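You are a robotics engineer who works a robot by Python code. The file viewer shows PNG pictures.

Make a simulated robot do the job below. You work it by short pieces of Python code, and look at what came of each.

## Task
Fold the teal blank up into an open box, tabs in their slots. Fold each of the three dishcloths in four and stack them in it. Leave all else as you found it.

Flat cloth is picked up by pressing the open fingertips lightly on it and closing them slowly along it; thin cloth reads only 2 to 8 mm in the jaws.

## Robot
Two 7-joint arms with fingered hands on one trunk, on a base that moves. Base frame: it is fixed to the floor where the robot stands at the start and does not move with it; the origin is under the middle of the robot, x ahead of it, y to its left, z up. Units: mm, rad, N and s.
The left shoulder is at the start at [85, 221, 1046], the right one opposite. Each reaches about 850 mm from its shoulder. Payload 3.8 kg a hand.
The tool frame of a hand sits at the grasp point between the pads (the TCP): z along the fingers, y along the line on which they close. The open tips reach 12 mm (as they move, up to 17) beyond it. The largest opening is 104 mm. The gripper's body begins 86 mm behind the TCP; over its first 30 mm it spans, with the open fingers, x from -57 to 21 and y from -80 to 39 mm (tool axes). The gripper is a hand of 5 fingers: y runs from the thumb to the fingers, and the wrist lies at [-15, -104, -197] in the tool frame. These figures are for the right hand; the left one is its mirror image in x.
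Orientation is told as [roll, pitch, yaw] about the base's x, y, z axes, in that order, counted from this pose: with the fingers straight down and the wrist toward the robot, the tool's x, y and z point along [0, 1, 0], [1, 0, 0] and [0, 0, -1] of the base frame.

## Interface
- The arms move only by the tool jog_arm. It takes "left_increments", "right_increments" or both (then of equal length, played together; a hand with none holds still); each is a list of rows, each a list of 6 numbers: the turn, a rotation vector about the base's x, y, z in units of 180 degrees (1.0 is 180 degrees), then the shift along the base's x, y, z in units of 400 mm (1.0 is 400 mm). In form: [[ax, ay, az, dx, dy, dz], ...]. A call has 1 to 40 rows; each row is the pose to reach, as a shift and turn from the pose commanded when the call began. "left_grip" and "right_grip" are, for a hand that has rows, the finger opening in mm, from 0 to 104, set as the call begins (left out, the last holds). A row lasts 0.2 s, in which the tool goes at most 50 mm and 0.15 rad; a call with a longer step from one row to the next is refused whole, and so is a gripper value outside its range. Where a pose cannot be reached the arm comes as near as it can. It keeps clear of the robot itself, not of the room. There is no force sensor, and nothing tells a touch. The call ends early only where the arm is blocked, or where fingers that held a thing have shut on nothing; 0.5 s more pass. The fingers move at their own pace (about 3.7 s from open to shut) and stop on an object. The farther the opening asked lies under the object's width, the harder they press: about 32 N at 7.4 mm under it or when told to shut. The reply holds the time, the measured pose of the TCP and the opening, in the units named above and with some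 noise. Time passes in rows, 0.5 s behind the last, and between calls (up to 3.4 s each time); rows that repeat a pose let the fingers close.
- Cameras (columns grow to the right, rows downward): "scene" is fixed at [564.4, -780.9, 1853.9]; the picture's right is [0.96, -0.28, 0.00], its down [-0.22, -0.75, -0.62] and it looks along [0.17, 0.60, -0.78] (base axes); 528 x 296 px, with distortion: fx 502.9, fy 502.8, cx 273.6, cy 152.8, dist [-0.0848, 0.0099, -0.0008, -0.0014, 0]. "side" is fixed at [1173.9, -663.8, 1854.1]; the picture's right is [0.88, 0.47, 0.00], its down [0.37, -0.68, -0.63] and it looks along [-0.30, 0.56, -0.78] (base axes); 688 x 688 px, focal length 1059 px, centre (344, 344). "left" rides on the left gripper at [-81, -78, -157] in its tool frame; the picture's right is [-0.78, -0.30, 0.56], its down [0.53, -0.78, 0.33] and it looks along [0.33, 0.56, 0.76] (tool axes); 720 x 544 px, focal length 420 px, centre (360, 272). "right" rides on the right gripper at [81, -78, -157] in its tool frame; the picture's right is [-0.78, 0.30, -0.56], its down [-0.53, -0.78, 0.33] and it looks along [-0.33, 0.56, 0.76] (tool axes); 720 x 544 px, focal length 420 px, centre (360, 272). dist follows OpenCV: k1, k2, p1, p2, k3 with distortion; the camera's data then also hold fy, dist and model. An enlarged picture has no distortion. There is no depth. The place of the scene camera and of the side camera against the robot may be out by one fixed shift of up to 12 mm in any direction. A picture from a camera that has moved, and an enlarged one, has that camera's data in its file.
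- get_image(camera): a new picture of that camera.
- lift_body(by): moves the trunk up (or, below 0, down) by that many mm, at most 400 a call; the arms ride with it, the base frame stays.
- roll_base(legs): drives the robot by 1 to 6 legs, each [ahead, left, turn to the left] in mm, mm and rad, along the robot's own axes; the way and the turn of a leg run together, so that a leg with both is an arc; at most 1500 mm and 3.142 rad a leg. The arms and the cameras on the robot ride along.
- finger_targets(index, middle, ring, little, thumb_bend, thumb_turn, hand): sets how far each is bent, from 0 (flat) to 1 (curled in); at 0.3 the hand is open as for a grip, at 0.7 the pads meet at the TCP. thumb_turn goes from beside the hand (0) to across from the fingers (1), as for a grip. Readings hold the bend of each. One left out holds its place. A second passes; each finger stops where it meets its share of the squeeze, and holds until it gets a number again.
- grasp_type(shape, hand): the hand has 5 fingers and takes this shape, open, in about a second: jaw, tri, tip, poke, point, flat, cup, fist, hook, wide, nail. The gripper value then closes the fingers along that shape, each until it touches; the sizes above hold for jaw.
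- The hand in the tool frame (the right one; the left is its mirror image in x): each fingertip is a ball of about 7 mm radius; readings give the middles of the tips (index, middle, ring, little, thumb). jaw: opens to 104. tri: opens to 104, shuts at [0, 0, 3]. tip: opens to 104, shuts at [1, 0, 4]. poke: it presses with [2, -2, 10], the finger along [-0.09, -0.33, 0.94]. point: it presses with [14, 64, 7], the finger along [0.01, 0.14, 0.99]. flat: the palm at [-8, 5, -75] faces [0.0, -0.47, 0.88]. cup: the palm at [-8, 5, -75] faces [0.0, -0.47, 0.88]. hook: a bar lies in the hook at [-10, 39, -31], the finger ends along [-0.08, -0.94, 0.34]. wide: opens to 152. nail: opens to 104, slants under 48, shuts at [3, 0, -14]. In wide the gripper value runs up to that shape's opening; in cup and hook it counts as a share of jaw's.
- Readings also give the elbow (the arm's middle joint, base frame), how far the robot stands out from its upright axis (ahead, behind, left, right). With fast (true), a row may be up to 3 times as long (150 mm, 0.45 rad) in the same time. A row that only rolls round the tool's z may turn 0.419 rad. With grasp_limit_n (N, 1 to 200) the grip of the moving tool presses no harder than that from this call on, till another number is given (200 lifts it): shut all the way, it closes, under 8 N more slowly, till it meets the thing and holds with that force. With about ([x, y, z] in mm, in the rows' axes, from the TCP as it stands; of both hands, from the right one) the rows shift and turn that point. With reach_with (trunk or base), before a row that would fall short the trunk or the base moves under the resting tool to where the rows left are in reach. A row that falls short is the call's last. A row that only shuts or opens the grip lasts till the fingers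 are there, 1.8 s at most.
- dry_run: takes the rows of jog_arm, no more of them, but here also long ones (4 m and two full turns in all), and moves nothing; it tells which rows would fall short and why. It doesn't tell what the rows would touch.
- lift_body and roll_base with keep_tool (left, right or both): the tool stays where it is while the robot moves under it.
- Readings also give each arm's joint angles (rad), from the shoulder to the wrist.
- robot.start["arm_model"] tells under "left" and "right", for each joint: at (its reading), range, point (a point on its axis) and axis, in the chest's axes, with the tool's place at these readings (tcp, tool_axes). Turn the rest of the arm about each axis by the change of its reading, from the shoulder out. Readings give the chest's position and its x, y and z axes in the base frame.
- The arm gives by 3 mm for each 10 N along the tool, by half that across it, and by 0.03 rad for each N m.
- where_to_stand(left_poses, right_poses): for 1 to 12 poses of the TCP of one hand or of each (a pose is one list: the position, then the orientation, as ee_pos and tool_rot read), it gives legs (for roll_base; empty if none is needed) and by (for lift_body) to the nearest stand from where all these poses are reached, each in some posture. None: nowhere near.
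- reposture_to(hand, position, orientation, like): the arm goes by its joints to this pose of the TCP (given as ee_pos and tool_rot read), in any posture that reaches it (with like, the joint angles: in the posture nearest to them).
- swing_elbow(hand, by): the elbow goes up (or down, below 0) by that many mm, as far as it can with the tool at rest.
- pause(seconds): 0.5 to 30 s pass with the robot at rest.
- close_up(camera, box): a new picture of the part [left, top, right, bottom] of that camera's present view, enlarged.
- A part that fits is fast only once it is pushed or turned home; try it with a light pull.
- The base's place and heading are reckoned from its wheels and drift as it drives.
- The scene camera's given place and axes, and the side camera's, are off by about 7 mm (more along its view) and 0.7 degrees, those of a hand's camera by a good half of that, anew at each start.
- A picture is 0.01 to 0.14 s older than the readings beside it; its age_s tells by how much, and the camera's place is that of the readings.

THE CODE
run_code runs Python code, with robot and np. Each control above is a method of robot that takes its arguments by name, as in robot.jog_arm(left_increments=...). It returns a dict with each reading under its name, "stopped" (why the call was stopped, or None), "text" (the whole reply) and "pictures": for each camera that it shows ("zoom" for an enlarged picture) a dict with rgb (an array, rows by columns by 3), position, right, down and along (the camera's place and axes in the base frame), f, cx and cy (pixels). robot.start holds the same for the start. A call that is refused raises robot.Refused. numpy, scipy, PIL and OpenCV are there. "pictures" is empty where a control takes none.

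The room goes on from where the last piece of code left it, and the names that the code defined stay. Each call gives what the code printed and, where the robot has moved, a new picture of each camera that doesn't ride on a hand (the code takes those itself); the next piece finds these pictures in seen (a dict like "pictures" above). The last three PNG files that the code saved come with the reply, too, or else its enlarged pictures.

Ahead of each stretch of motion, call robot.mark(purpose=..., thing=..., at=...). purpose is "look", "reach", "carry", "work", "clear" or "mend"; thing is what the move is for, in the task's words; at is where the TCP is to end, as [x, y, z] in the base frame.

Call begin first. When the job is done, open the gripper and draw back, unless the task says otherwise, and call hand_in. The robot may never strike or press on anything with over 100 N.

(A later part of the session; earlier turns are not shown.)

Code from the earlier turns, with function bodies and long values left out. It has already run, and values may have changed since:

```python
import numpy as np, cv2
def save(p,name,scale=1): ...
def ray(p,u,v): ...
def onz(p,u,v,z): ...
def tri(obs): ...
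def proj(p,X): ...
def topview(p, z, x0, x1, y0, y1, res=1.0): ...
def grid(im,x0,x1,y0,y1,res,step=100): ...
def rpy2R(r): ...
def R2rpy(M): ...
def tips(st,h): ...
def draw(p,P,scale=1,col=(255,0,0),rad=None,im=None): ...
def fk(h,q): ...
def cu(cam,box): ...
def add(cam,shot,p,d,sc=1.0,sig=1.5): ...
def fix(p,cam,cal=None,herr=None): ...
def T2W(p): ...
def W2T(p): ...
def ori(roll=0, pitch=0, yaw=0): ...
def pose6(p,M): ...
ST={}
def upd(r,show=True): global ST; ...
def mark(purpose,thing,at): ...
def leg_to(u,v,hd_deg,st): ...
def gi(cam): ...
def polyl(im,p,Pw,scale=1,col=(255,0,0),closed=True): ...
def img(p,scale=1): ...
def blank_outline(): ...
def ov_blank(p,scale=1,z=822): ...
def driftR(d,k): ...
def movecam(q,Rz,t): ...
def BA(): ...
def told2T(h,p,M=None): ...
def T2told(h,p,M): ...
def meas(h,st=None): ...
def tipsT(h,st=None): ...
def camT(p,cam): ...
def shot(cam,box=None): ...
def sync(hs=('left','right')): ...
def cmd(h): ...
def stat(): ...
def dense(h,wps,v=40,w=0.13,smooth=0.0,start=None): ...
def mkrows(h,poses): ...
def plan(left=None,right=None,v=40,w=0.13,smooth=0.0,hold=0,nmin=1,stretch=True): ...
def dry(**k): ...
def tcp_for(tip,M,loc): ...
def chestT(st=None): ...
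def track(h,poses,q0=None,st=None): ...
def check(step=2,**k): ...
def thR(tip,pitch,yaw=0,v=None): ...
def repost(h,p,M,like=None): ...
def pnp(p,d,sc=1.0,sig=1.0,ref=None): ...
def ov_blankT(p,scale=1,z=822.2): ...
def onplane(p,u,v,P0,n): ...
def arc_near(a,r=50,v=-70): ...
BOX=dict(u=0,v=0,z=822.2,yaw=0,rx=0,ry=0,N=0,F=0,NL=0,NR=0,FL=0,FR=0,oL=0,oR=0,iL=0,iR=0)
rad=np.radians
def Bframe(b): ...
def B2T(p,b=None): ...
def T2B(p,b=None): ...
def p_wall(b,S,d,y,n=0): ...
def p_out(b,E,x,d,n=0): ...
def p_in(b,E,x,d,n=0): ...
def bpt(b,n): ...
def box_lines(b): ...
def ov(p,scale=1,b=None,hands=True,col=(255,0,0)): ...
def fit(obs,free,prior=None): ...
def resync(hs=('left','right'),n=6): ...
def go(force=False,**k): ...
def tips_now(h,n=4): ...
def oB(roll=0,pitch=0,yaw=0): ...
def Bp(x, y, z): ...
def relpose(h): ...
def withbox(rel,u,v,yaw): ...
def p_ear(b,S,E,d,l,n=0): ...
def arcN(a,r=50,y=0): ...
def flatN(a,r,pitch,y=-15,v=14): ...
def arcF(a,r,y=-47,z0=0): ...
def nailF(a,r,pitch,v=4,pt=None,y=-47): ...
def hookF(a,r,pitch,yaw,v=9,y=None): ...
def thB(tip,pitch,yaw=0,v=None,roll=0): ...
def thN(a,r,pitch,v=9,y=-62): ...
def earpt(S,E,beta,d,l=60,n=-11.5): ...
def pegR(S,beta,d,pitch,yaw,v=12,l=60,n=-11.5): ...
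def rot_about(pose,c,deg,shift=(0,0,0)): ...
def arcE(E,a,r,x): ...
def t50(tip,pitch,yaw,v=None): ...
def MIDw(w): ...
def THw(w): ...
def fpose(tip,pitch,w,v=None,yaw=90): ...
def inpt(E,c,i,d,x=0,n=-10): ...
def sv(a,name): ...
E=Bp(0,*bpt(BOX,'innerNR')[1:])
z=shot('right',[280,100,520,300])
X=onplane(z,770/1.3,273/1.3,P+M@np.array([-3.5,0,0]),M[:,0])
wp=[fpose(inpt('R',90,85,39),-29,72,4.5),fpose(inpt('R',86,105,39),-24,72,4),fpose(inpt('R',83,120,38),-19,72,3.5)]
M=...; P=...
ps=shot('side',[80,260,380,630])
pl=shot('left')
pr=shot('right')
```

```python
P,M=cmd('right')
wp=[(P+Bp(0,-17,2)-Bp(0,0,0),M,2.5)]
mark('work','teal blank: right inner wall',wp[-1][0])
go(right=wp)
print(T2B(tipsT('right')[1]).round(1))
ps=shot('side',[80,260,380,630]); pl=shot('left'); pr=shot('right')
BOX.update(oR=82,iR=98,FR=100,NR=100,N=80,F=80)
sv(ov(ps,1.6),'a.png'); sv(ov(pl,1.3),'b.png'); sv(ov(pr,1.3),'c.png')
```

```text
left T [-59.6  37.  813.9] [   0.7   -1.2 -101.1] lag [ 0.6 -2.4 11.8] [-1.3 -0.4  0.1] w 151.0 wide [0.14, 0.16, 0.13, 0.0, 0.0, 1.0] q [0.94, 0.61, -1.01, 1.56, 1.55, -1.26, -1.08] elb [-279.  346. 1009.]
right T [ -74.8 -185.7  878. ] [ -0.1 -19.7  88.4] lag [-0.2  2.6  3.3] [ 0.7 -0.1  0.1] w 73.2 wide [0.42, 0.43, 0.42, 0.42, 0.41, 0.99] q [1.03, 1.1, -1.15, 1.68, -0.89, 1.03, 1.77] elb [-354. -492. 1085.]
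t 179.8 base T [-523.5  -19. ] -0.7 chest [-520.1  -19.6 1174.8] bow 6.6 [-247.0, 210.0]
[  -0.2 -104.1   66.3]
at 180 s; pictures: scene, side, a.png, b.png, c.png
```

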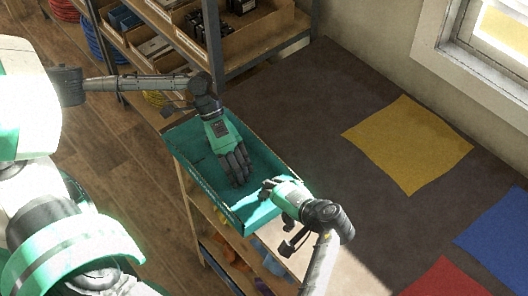

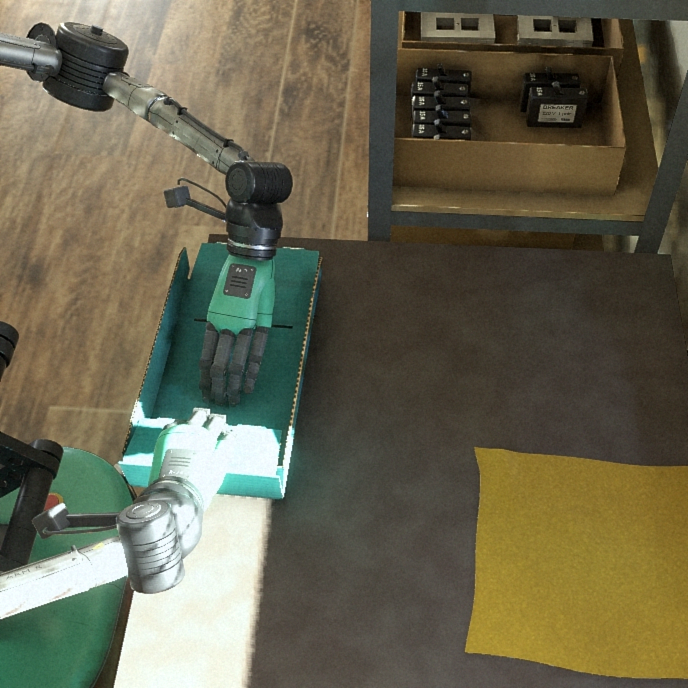

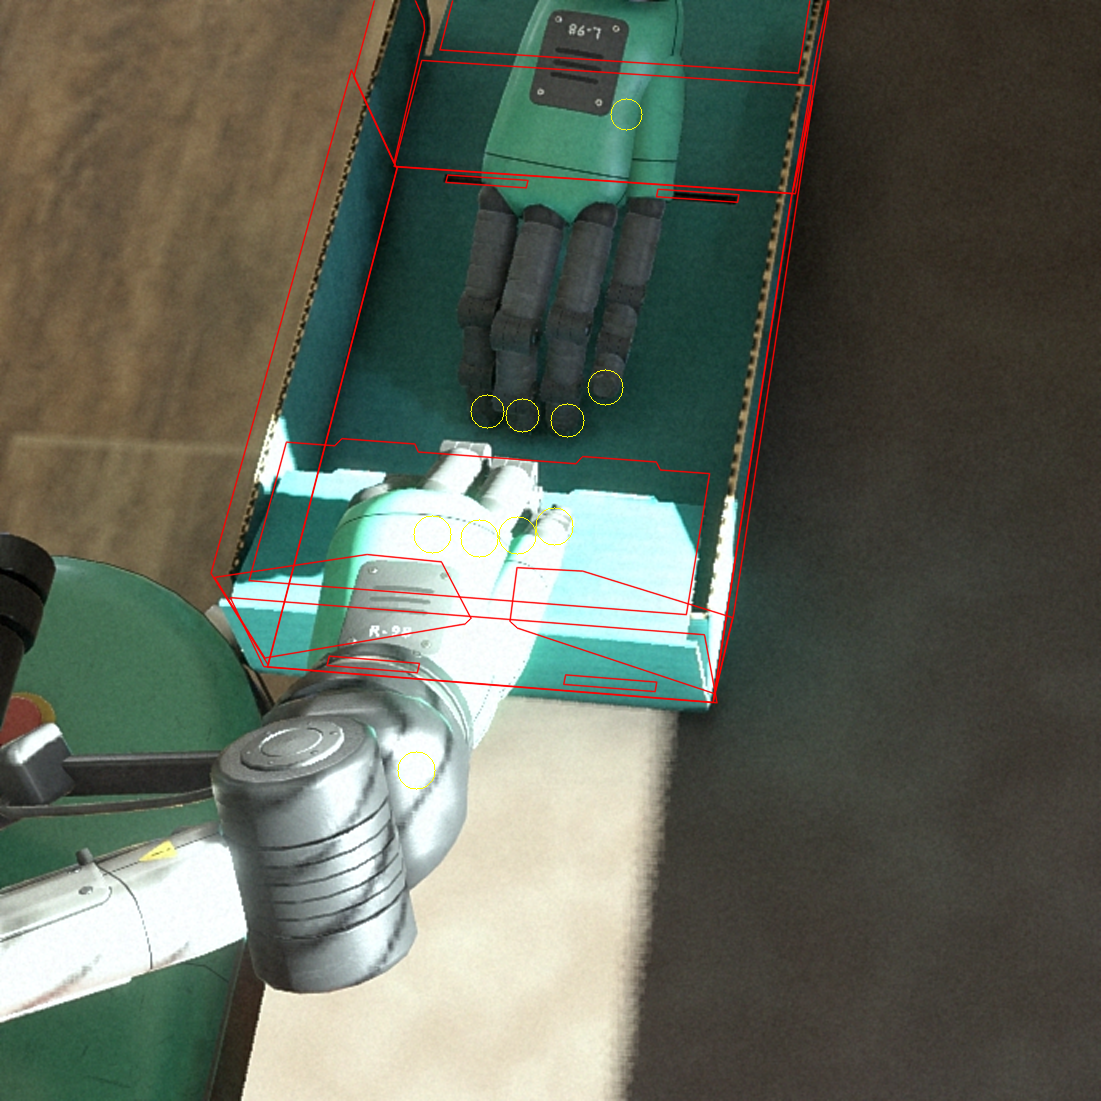

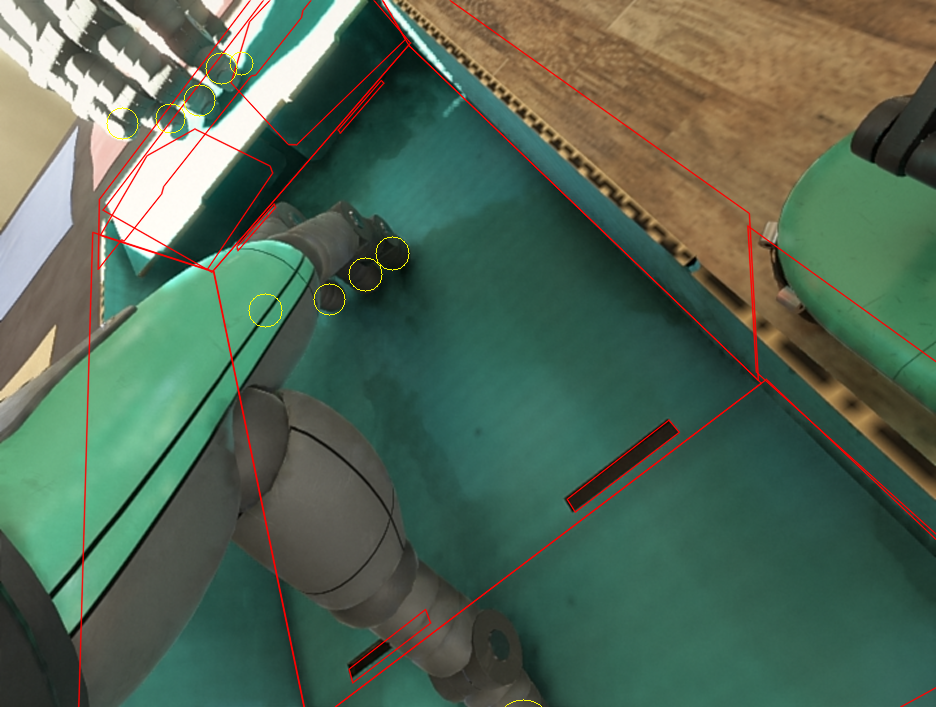

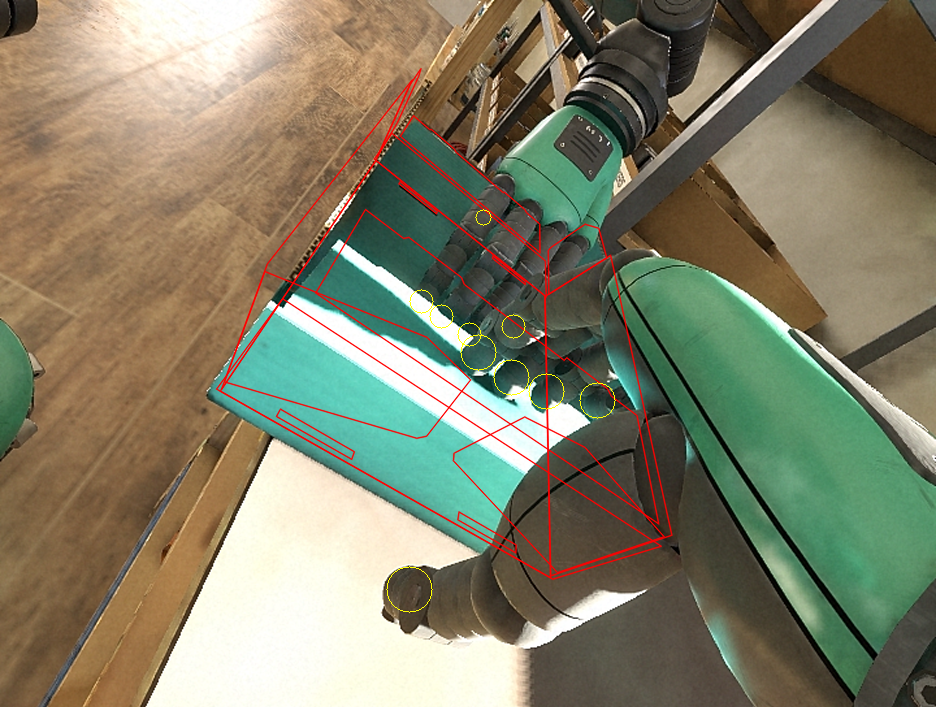

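```python
BOX.update(N=89,F=89)
fit([(ps,1.6,{'innerNR':(291,472),'innerFR':(703,506),'outerNR':(218,606),'outerFR':(700,645),'wallFR':(708,618)}),
 (pr,1.3,{'innerNR':(338,239),'outerNR':(264,315)}),(pl,1.3,{'innerFR':(138,274),'wallNL':(692,262)})],['oR','iR','N','F'])
for n in ['outerNR','itopNR','innerNR']: print(n,bpt(BOX,n).round())
t=T2B(tipsT('right')[1]); a=rad(BOX['oR']+BOX['iR']); o=p_in(BOX,'R',0,0); dv=np.array([0,-np.cos(a),np.sin(a)]); nv=np.array([0,np.sin(a),np.cos(a)])
print('d',(t-o)@dv,'n',(t-o)@nv)
sv(ov(ps,1.6),'a.png'); sv(img(shot('left',[0,0,360,272]),1.3),'b.png')
for c,i,d,p,w in [(80,130,36,-14,66),(82,145,36,-8,54),(86,158,37,-2,40),(89,170,38,0,26),(90,180,38,0,12)]:
    tip=inpt('R',c,i,d); P,M=fpose(tip,p,w)
    b=dict(BOX,oR=c,iR=i)
    th=T2B(P+M@THw(w))
    print(c,i,'tip',np.round(T2B(tip)),'thumb',np.round(th),'wall y at thumb',round(-126.5-th[2]/np.tan(rad(c))-2.5-7),'edge',p_in(b,'R',0,65.8).round())
```

```text
{'oR': 77.4, 'iR': 114.7, 'N': 90.0, 'F': 88.4} rms 1.94 [('outerNR', np.float64(2.8)), ('wallFR', np.float64(2.9)), ('outerNR', np.float64(4.9)), ('innerFR', np.float64(3.7))]
outerNR [ -88. -141.   63.]
itopNR [ -81. -135.   66.]
innerNR [-81. -74.  53.]
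d 30.394250590108555 n -6.790502778860955
80 130 tip [ -0. -95.  56.] thumb [ -11. -174.   38.] wall y at thumb -143 edge [  0. -75.  33.]
82 145 tip [  0. -97.  45.] thumb [ -11. -165.   37.] wall y at thumb -141 edge [  0. -84.  17.]
86 158 tip [  0. -99.  35.] thumb [ -11. -153.   35.] wall y at thumb -138 edge [  0. -95.   5.]
89 170 tip [   0. -104.   28.] thumb [ -11. -144.   29.] wall y at thumb -137 edge [   0. -108.   -1.]
90 180 tip [  -0. -110.   24.] thumb [ -11. -136.   26.] wall y at thumb -136 edge [   0. -119.   -3.]
at 180 s; pictures: a.png, b.png
```

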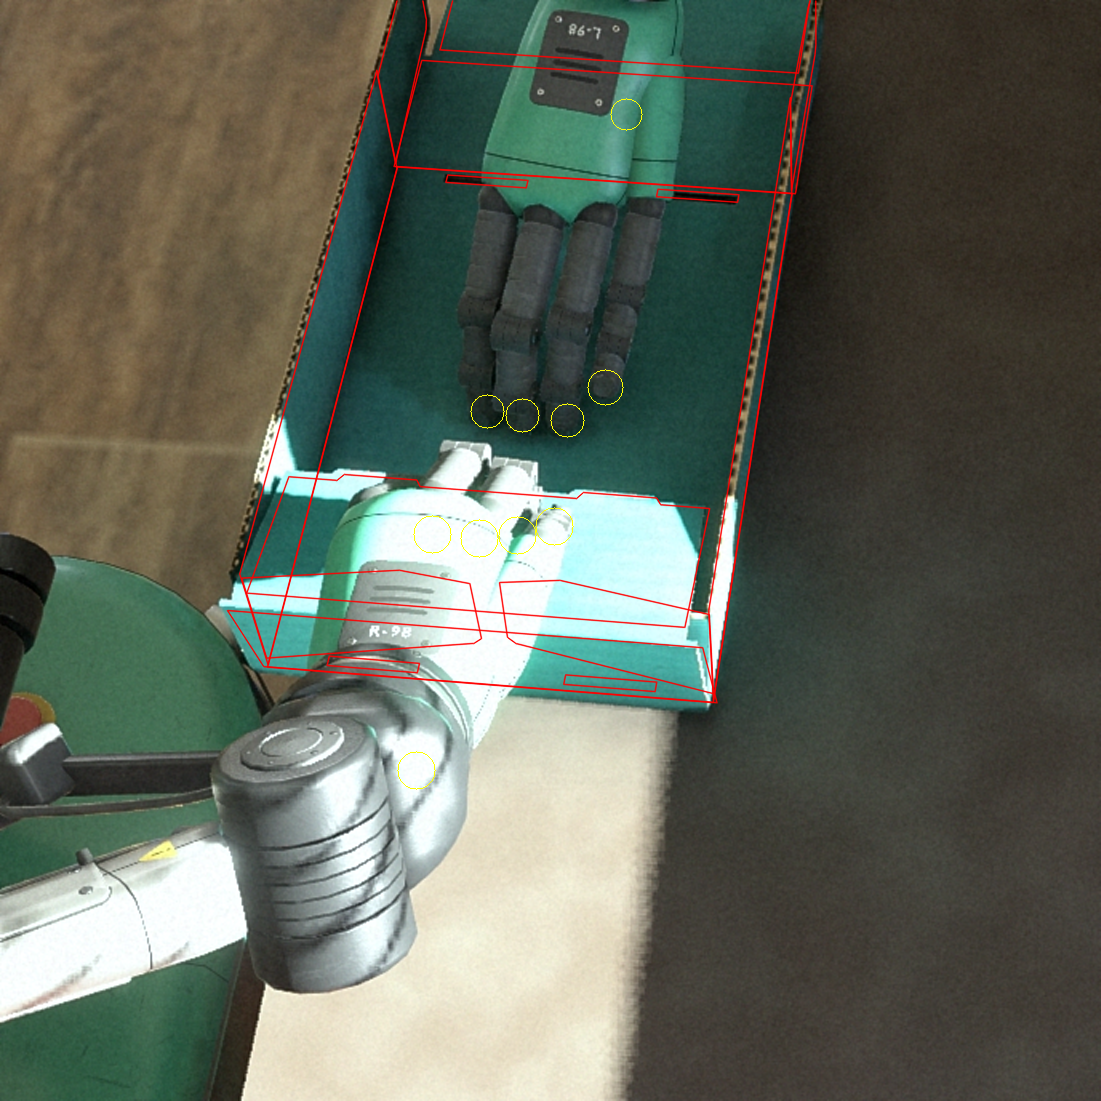

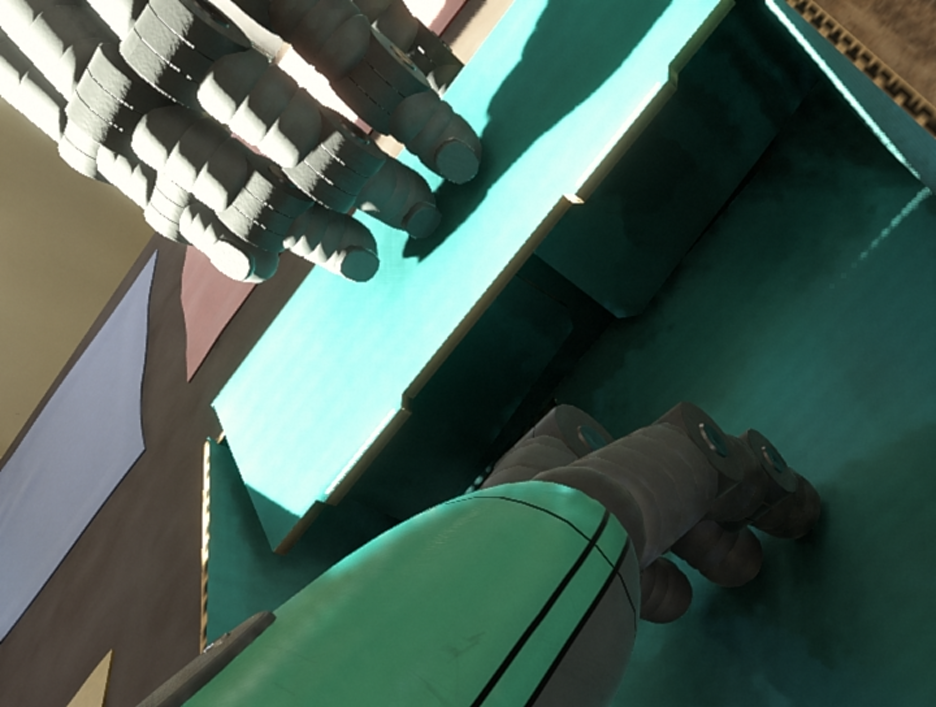

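```python
wp=[fpose(inpt('R',79,130,33,n=-8),-15,36,2.5)]
mark('work','teal blank: right inner wall',wp[-1][0])
print(wp[0][0],cmd('right')[0])
go(right=[(wp[0][0],wp[0][1],20)],rg=36,nmin=7,show=False)
wp=[fpose(inpt('R',82,146,35,n=-8),-8,30,3)]
go(right=wp,rg=30,nmin=4)
print([T2B(t).round(1) for t in tipsT('right')])
ps=shot('side',[80,260,380,630]); pr=shot('right')
BOX.update(oR=82,iR=145,FR=88,NR=88)
sv(ov(ps,1.6),'a.png'); sv(ov(shot('left',[0,0,360,272]),1.3),'b.png'); sv(ov(pr,1.3),'c.png')
```

```text
[ -73.9 -164.8  876.2] [ -74.6 -188.2  874.7]
left T [-59.9  36.9 813.8] [   0.6   -1.3 -101.1] lag [ 0.4 -2.5 11.7] [-1.4 -0.4  0.1] w 151.0 wide [0.14, 0.16, 0.13, 0.0, 0.0, 1.0] q [0.93, 0.62, -1.01, 1.56, 1.55, -1.26, -1.08] elb [-279.  347. 1009.]
right T [ -74.2 -161.   868.8] [ 0.2 -8.1 88.2] lag [-0.4  0.5  1.4] [ 0.1  0.2 -0. ] w 40.8 wide [0.54, 0.52, 0.54, 0.56, 0.58, 1.0] q [1.16, 1.03, -1.25, 1.75, -1.17, 1.02, 2.05] elb [-328. -478. 1090.]
t 183.2 base T [-523.5  -18.9] -0.7 chest [-520.   -20.  1174.8] bow 6.6 [-247.0, 210.0]
[array([-16.6, -91.7,  46.5]), array([ -0.3, -91.2,  47.6]), array([ 15.2, -92.4,  50.6]), array([ 30.4, -95. ,  62.3]), array([ -12.3, -142.3,   41.5])]
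at 183 s; pictures: scene, side, a.png, b.png, c.png
```

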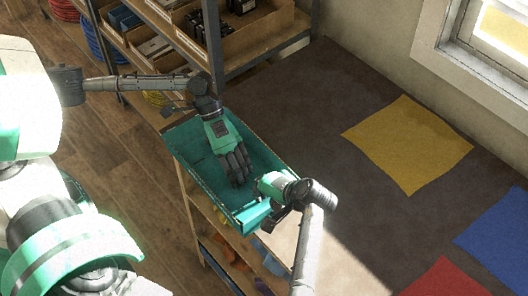

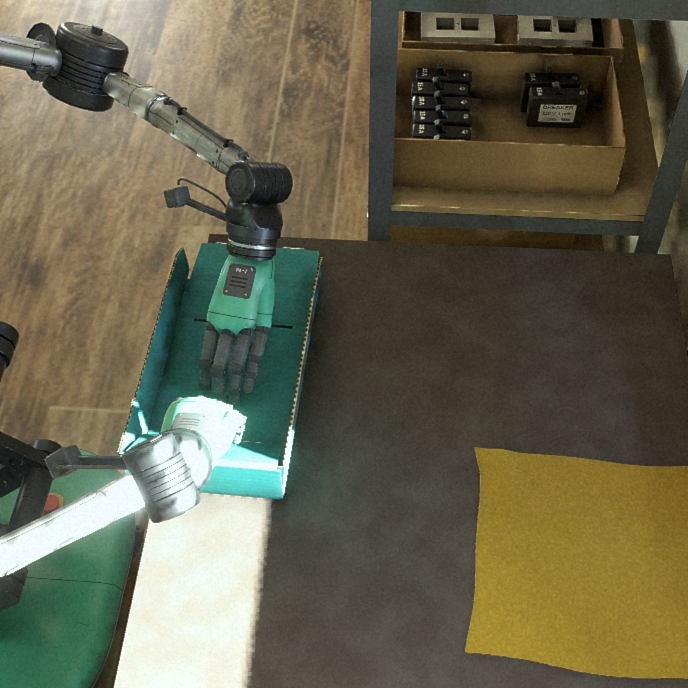

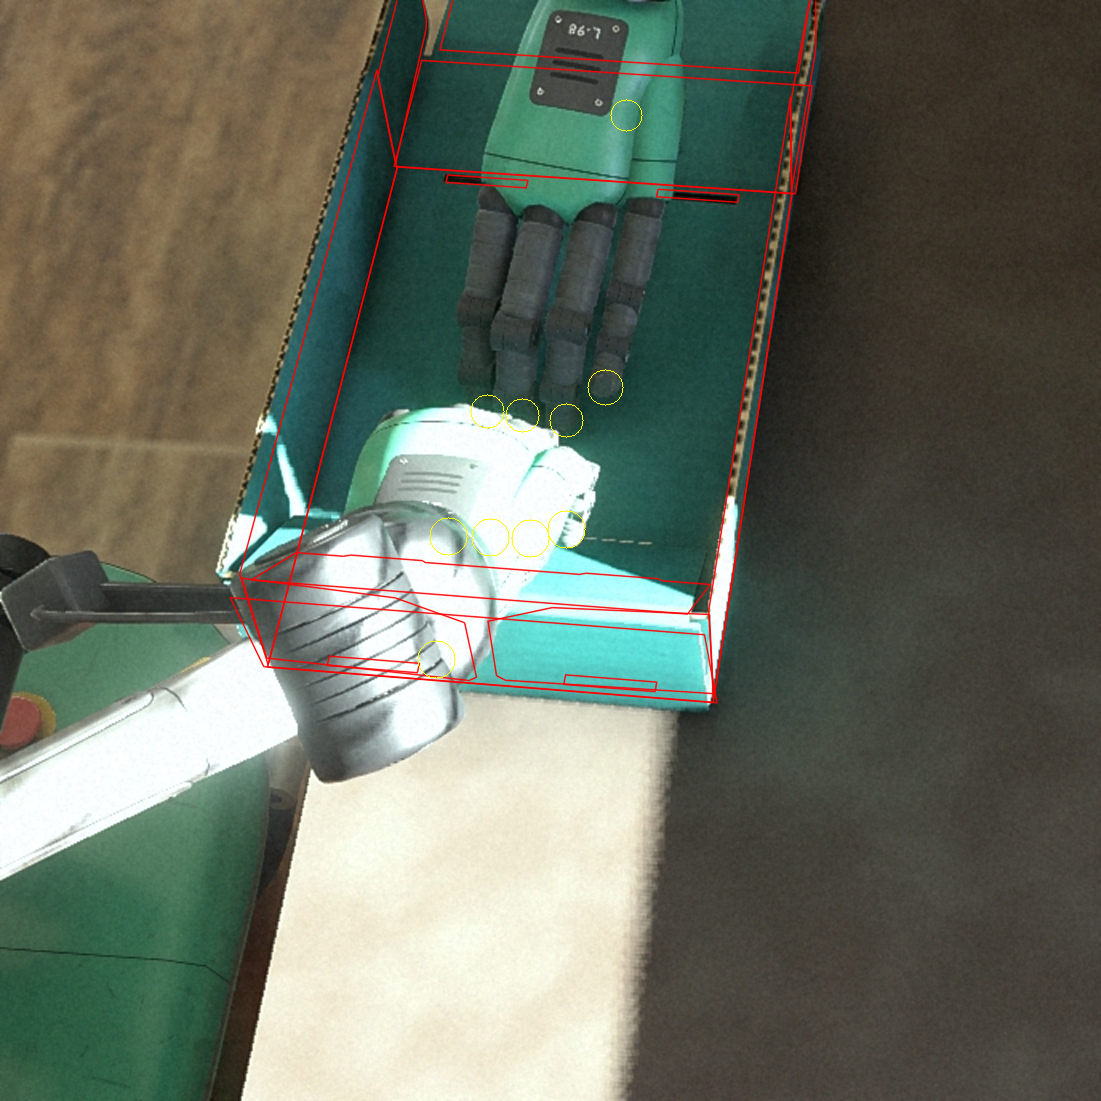

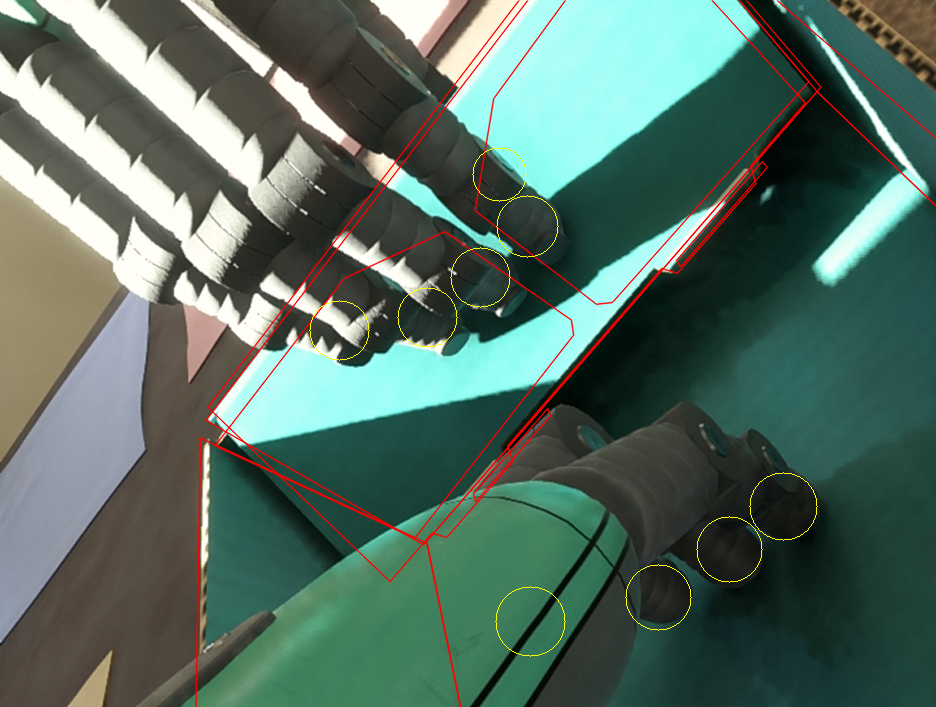

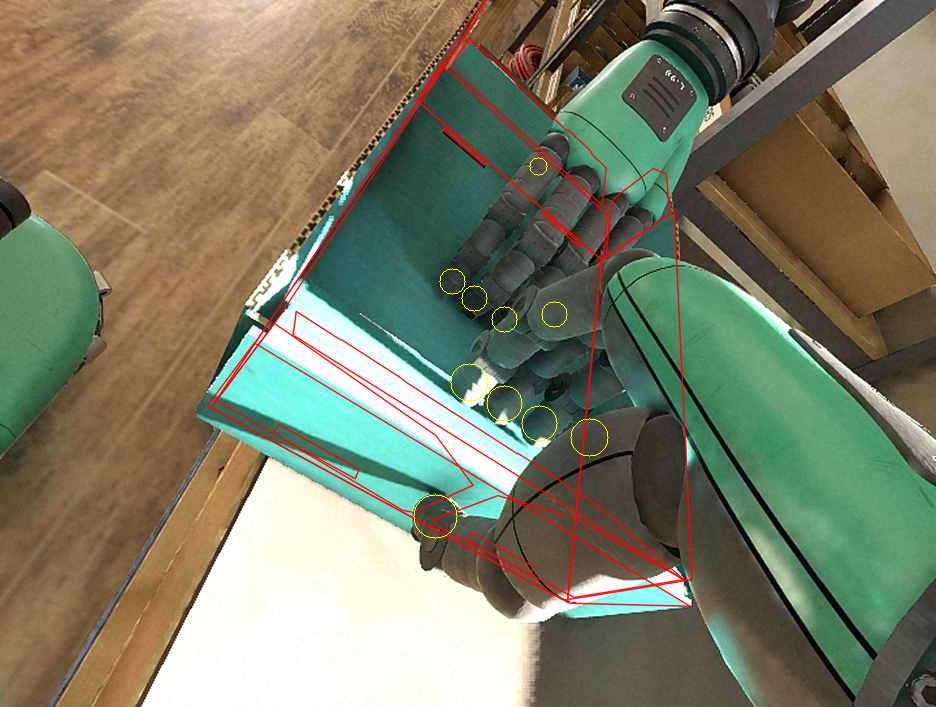

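```python
print(tips_now('right').round(1))
wp=[fpose(inpt('R',86,158,37,n=-8),-3,26,2.5)]
mark('work','teal blank: right inner wall',wp[-1][0])
go(right=wp,rg=22,nmin=6)
print([T2B(t).round(1) for t in tipsT('right')])
ps=shot('side',[80,260,380,630]); pr=shot('right')
BOX.update(oR=86,iR=158,FR=88,NR=88,N=84)
sv(ov(ps,1.6),'a.png'); sv(ov(shot('left',[60,0,420,272]),1.3),'b.png'); sv(ov(pr,1.3),'c.png')
```

```text
[[  5.1  28.1   4.2]
 [-10.8  30.    3.4]
 [-26.8  28.    0.1]
 [-41.9  26.1 -12. ]
 [  1.4 -20.    1.9]]
left T [-60.   36.8 814.2] [   0.7   -1.5 -101.1] lag [ 0.2 -2.5 12.1] [-1.6 -0.4  0.1] w 150.8 wide [0.14, 0.16, 0.13, 0.0, 0.0, 1.0] q [0.93, 0.62, -1.01, 1.56, 1.55, -1.26, -1.08] elb [-279.  347. 1009.]
right T [ -73.9 -160.5  862.3] [-0.3 -3.  88. ] lag [-0.1  0.   2.6] [ 0.  -0.3 -0.2] w 35.0 wide [0.57, 0.55, 0.57, 0.59, 0.59, 1.0] q [1.2, 1.0, -1.29, 1.77, -1.28, 1.03, 2.15] elb [-320. -474. 1092.]
t 185.2 base T [-523.5  -19. ] -0.7 chest [-520.3  -20.1 1174.8] bow 6.6 [-247.0, 210.0]
[array([-16.5, -95.3,  38.3]), array([ -0.9, -93.4,  38.1]), array([ 15.5, -96.7,  40.8]), array([ 31.8, -97.6,  54.8]), array([ -12.5, -138.8,   37.1])]
at 185 s; pictures: scene, side, a.png, b.png, c.png
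```

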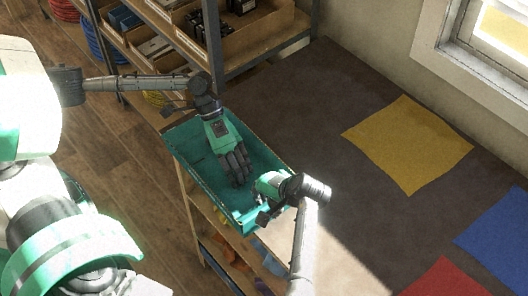

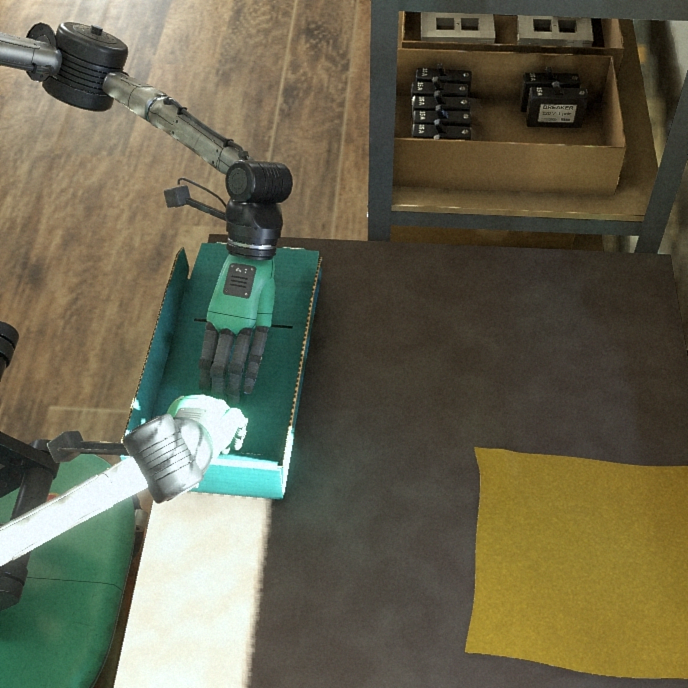

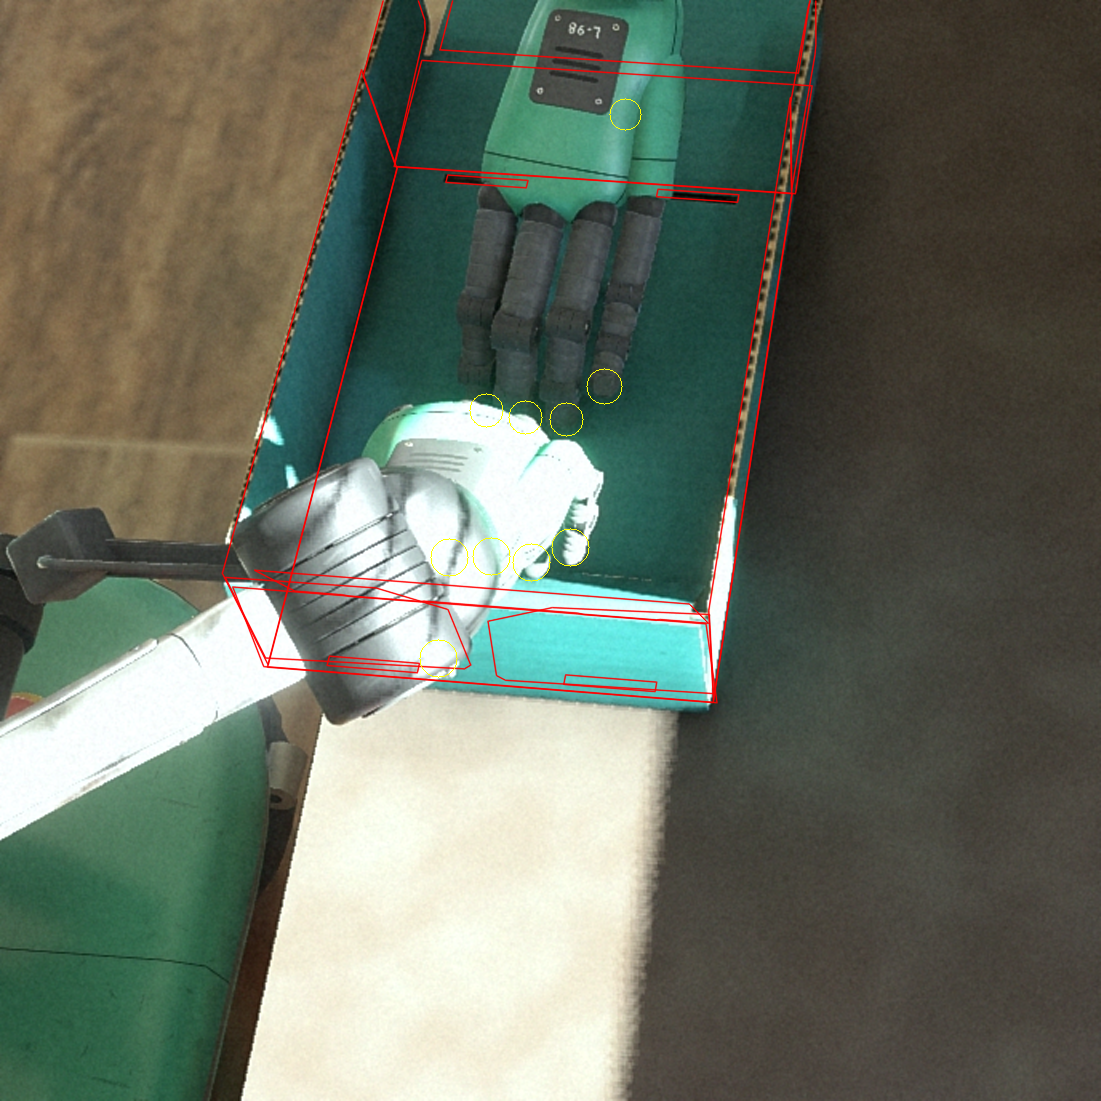

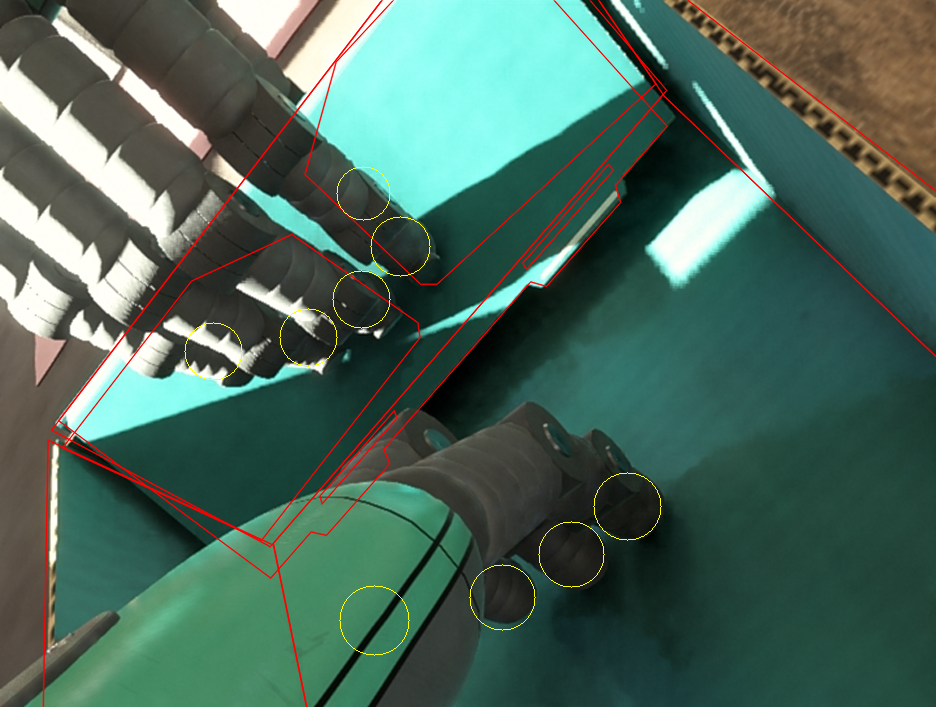

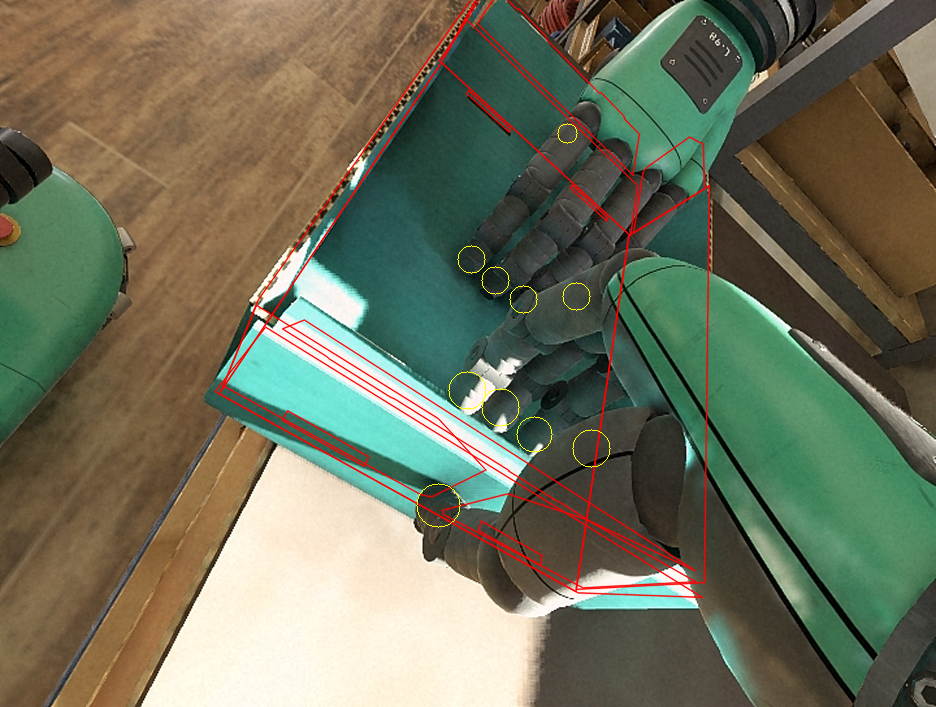

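```python
P,M=fpose(inpt('R',90,180,38,n=-9),0,12)
print(T2B(P))
wp=[(Bp(-11.2,-123,27),M,2)]
mark('work','teal blank: right tabs',wp[-1][0])
r=go(right=wp,rg=0,nmin=8)
print(r['text'][:600])
print([T2B(t).round(1) for t in tipsT('right')])
ps=shot('side',[80,260,380,630]); pr=shot('right')
BOX.update(oR=90,iR=180,FR=90,NR=90,N=85)
sv(ov(ps,1.6),'a.png'); sv(img(shot('left',[60,0,420,272]),1.3),'b.png'); sv(ov(pr,1.3),'c.png')
```

```text
[ -11.2 -123.5   28.6]
left T [-60.2  36.7 813.7] [   0.7   -1.4 -101.1] lag [ 0.1 -2.7 11.6] [-1.5 -0.5  0.1] w 151.0 wide [0.14, 0.16, 0.13, 0.0, 0.0, 1.0] q [0.93, 0.62, -1.01, 1.56, 1.55, -1.26, -1.08] elb [-280.  346. 1009.]
right T [ -74.  -163.5  851.9] [-0.1 -0.1 87.9] lag [-0.1 -0.9  2.7] [ 0.1 -0.1 -0.3] w 25.5 wide [0.61, 0.6, 0.6, 0.62, 0.63, 1.0] q [1.21, 0.98, -1.32, 1.76, -1.34, 1.05, 2.18] elb [-316. -472. 1092.]
t 187.3 base T [-523.5  -19. ] -0.7 chest [-520.2  -20.4 1174.9] bow 6.6 [-247.0, 210.0]
time_s: 187.3
left_ee_pos: [647.2, -11.1, 813.1]
left_tool_rot: [0.013, -0.024, -1.337]
left_width: 151.0
left_shape: wide
left_bend: [0.14, 0.16, 0.13, 0.0, 0.0, 1.0]
left_fingertips: [[-5.2, 83.5, -13.2], [10.4, 82.6, -14.0], [28.6, 82.3, -16.6], [44.9, 77.0, -37.0], [-0.7, -83.5, -16.2]]
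left_joint angles: [0.932, 0.616, -1.009, 1.559, 1.552, -1.26, -1.082]
left_elbow: [317.9, 184.0, 1009.1]
right_ee_pos: [721.5, -195.3, 854.4]
right_tool_rot: [-0.002, -0.002, 1.962]
right_width: 25.5
right_shape: wide
right_bend: [0.61, 0.6, 0.6, 0.62, 0.63, 1.0]
right_fingertips: [[6.0, 19.6, 3.9], [-9.9,
[array([ -17.2, -104.3,   25.8]), array([  -1.3, -102.9,   27.6]), array([  15.3, -104.1,   29.9]), array([  31.7, -104.2,   41.8]), array([ -12.6, -137. ,   28.4])]
at 187 s; pictures: scene, side, a.png, b.png, c.png
```

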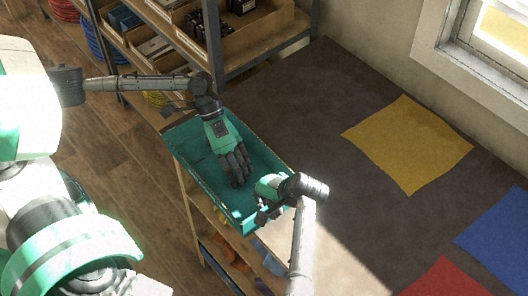

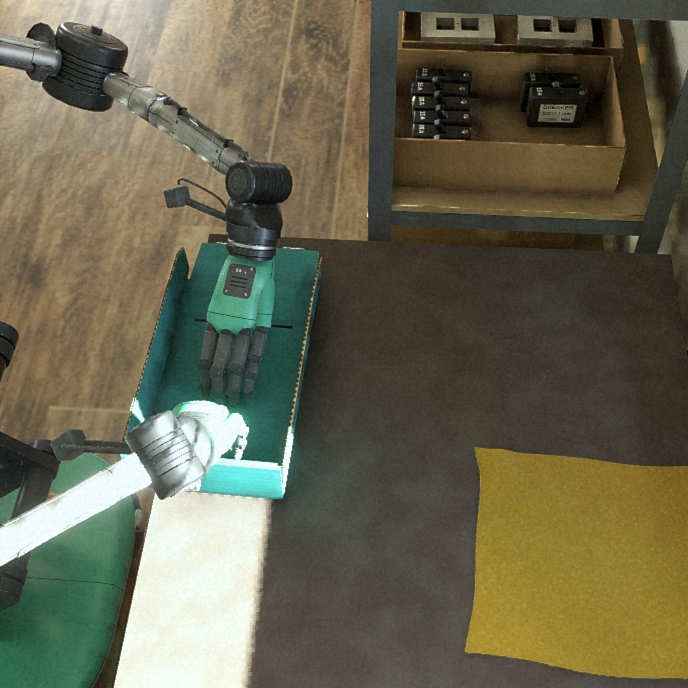

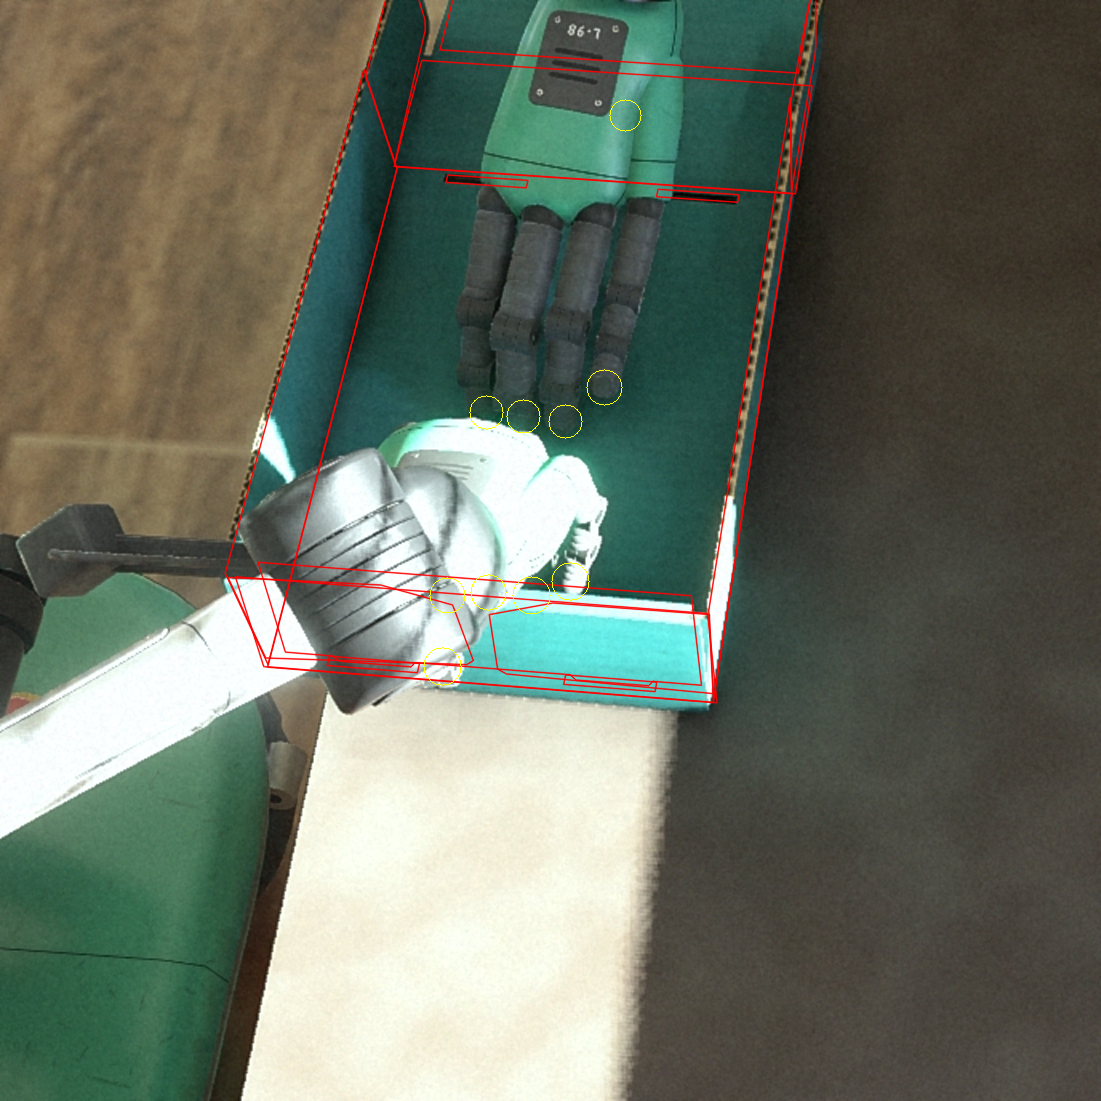

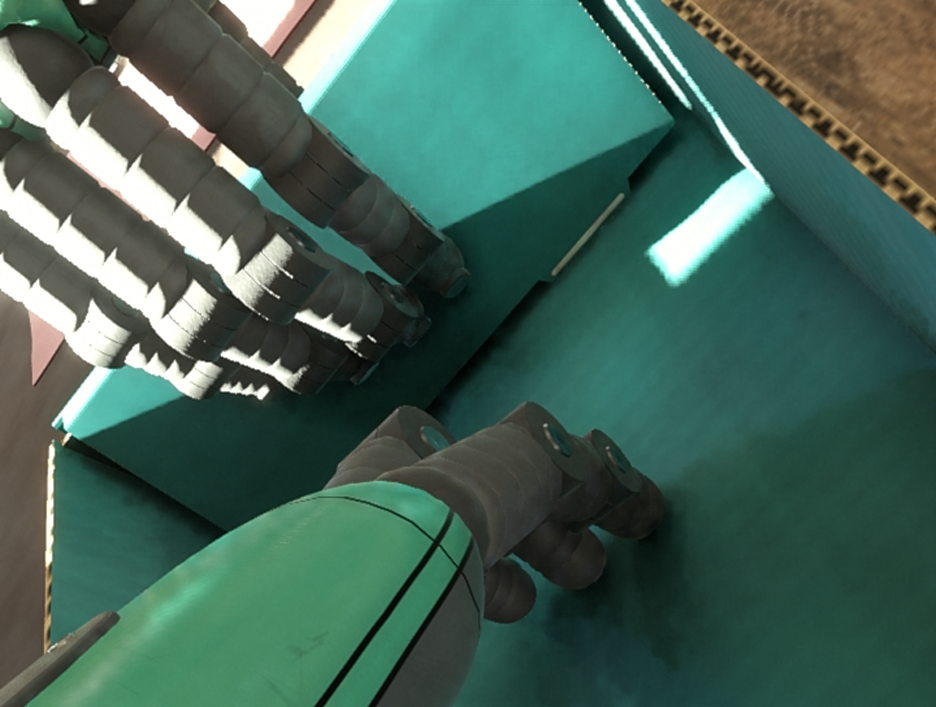

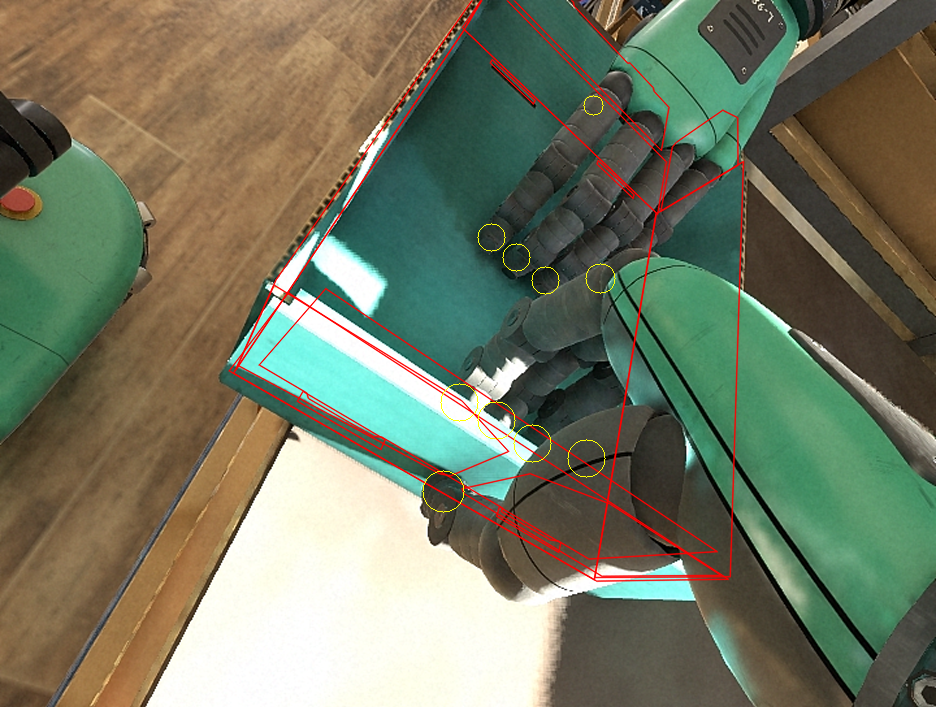

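```python
print(tips_now('right').round(1))
M=oB(0,0,90)
wp=[(Bp(-11.2,-125,19),M,2),(Bp(-11.2,-129,15),M,1.5)]
r=go(right=wp,nmin=8,smooth=0.5)
print([T2B(t).round(1) for t in tipsT('right')])
ps=shot('side',[80,260,380,630]); pr=shot('right')
sv(ov(ps,1.6),'a.png'); z=shot('left',[60,0,420,272]); sv(img(z,1.3),'b.png'); sv(ov(z,1.3),'c.png')
```

```text
[[  6.4  20.1   4. ]
 [ -9.8  21.2   3. ]
 [-26.7  20.    0. ]
 [-42.9  20.  -12. ]
 [  1.3 -13.    1. ]]
left T [-60.5  37.1 813.9] [   0.8   -1.3 -101. ] lag [-0.3 -2.3 11.8] [-1.4 -0.5  0.2] w 151.0 wide [0.14, 0.16, 0.13, 0.0, 0.0, 1.0] q [0.93, 0.61, -1.01, 1.56, 1.55, -1.26, -1.08] elb [-280.  346. 1009.]
right T [ -73.7 -164.5  850.5] [-0.6 -0.7 88.2] lag [ 0.4  4.1 13.3] [ 0.7 -0.7 -0.1] w 23.2 wide [0.61, 0.61, 0.61, 0.63, 0.64, 1.0] q [1.2, 0.99, -1.31, 1.75, -1.32, 1.04, 2.16] elb [-318. -472. 1090.]
t 189.4 base T [-523.5  -18.9] -0.7 chest [-521.8  -19.3 1174.7] bow 6.5 [-247.0, 210.0]
[array([ -17.4, -104.9,   25.6]), array([   0.3, -104.8,   25.4]), array([  16.3, -106. ,   29.8]), array([  32., -107.,   40.]), array([ -12.6, -136.1,   26.9])]
at 189 s; pictures: scene, side, a.png, b.png, c.png
```

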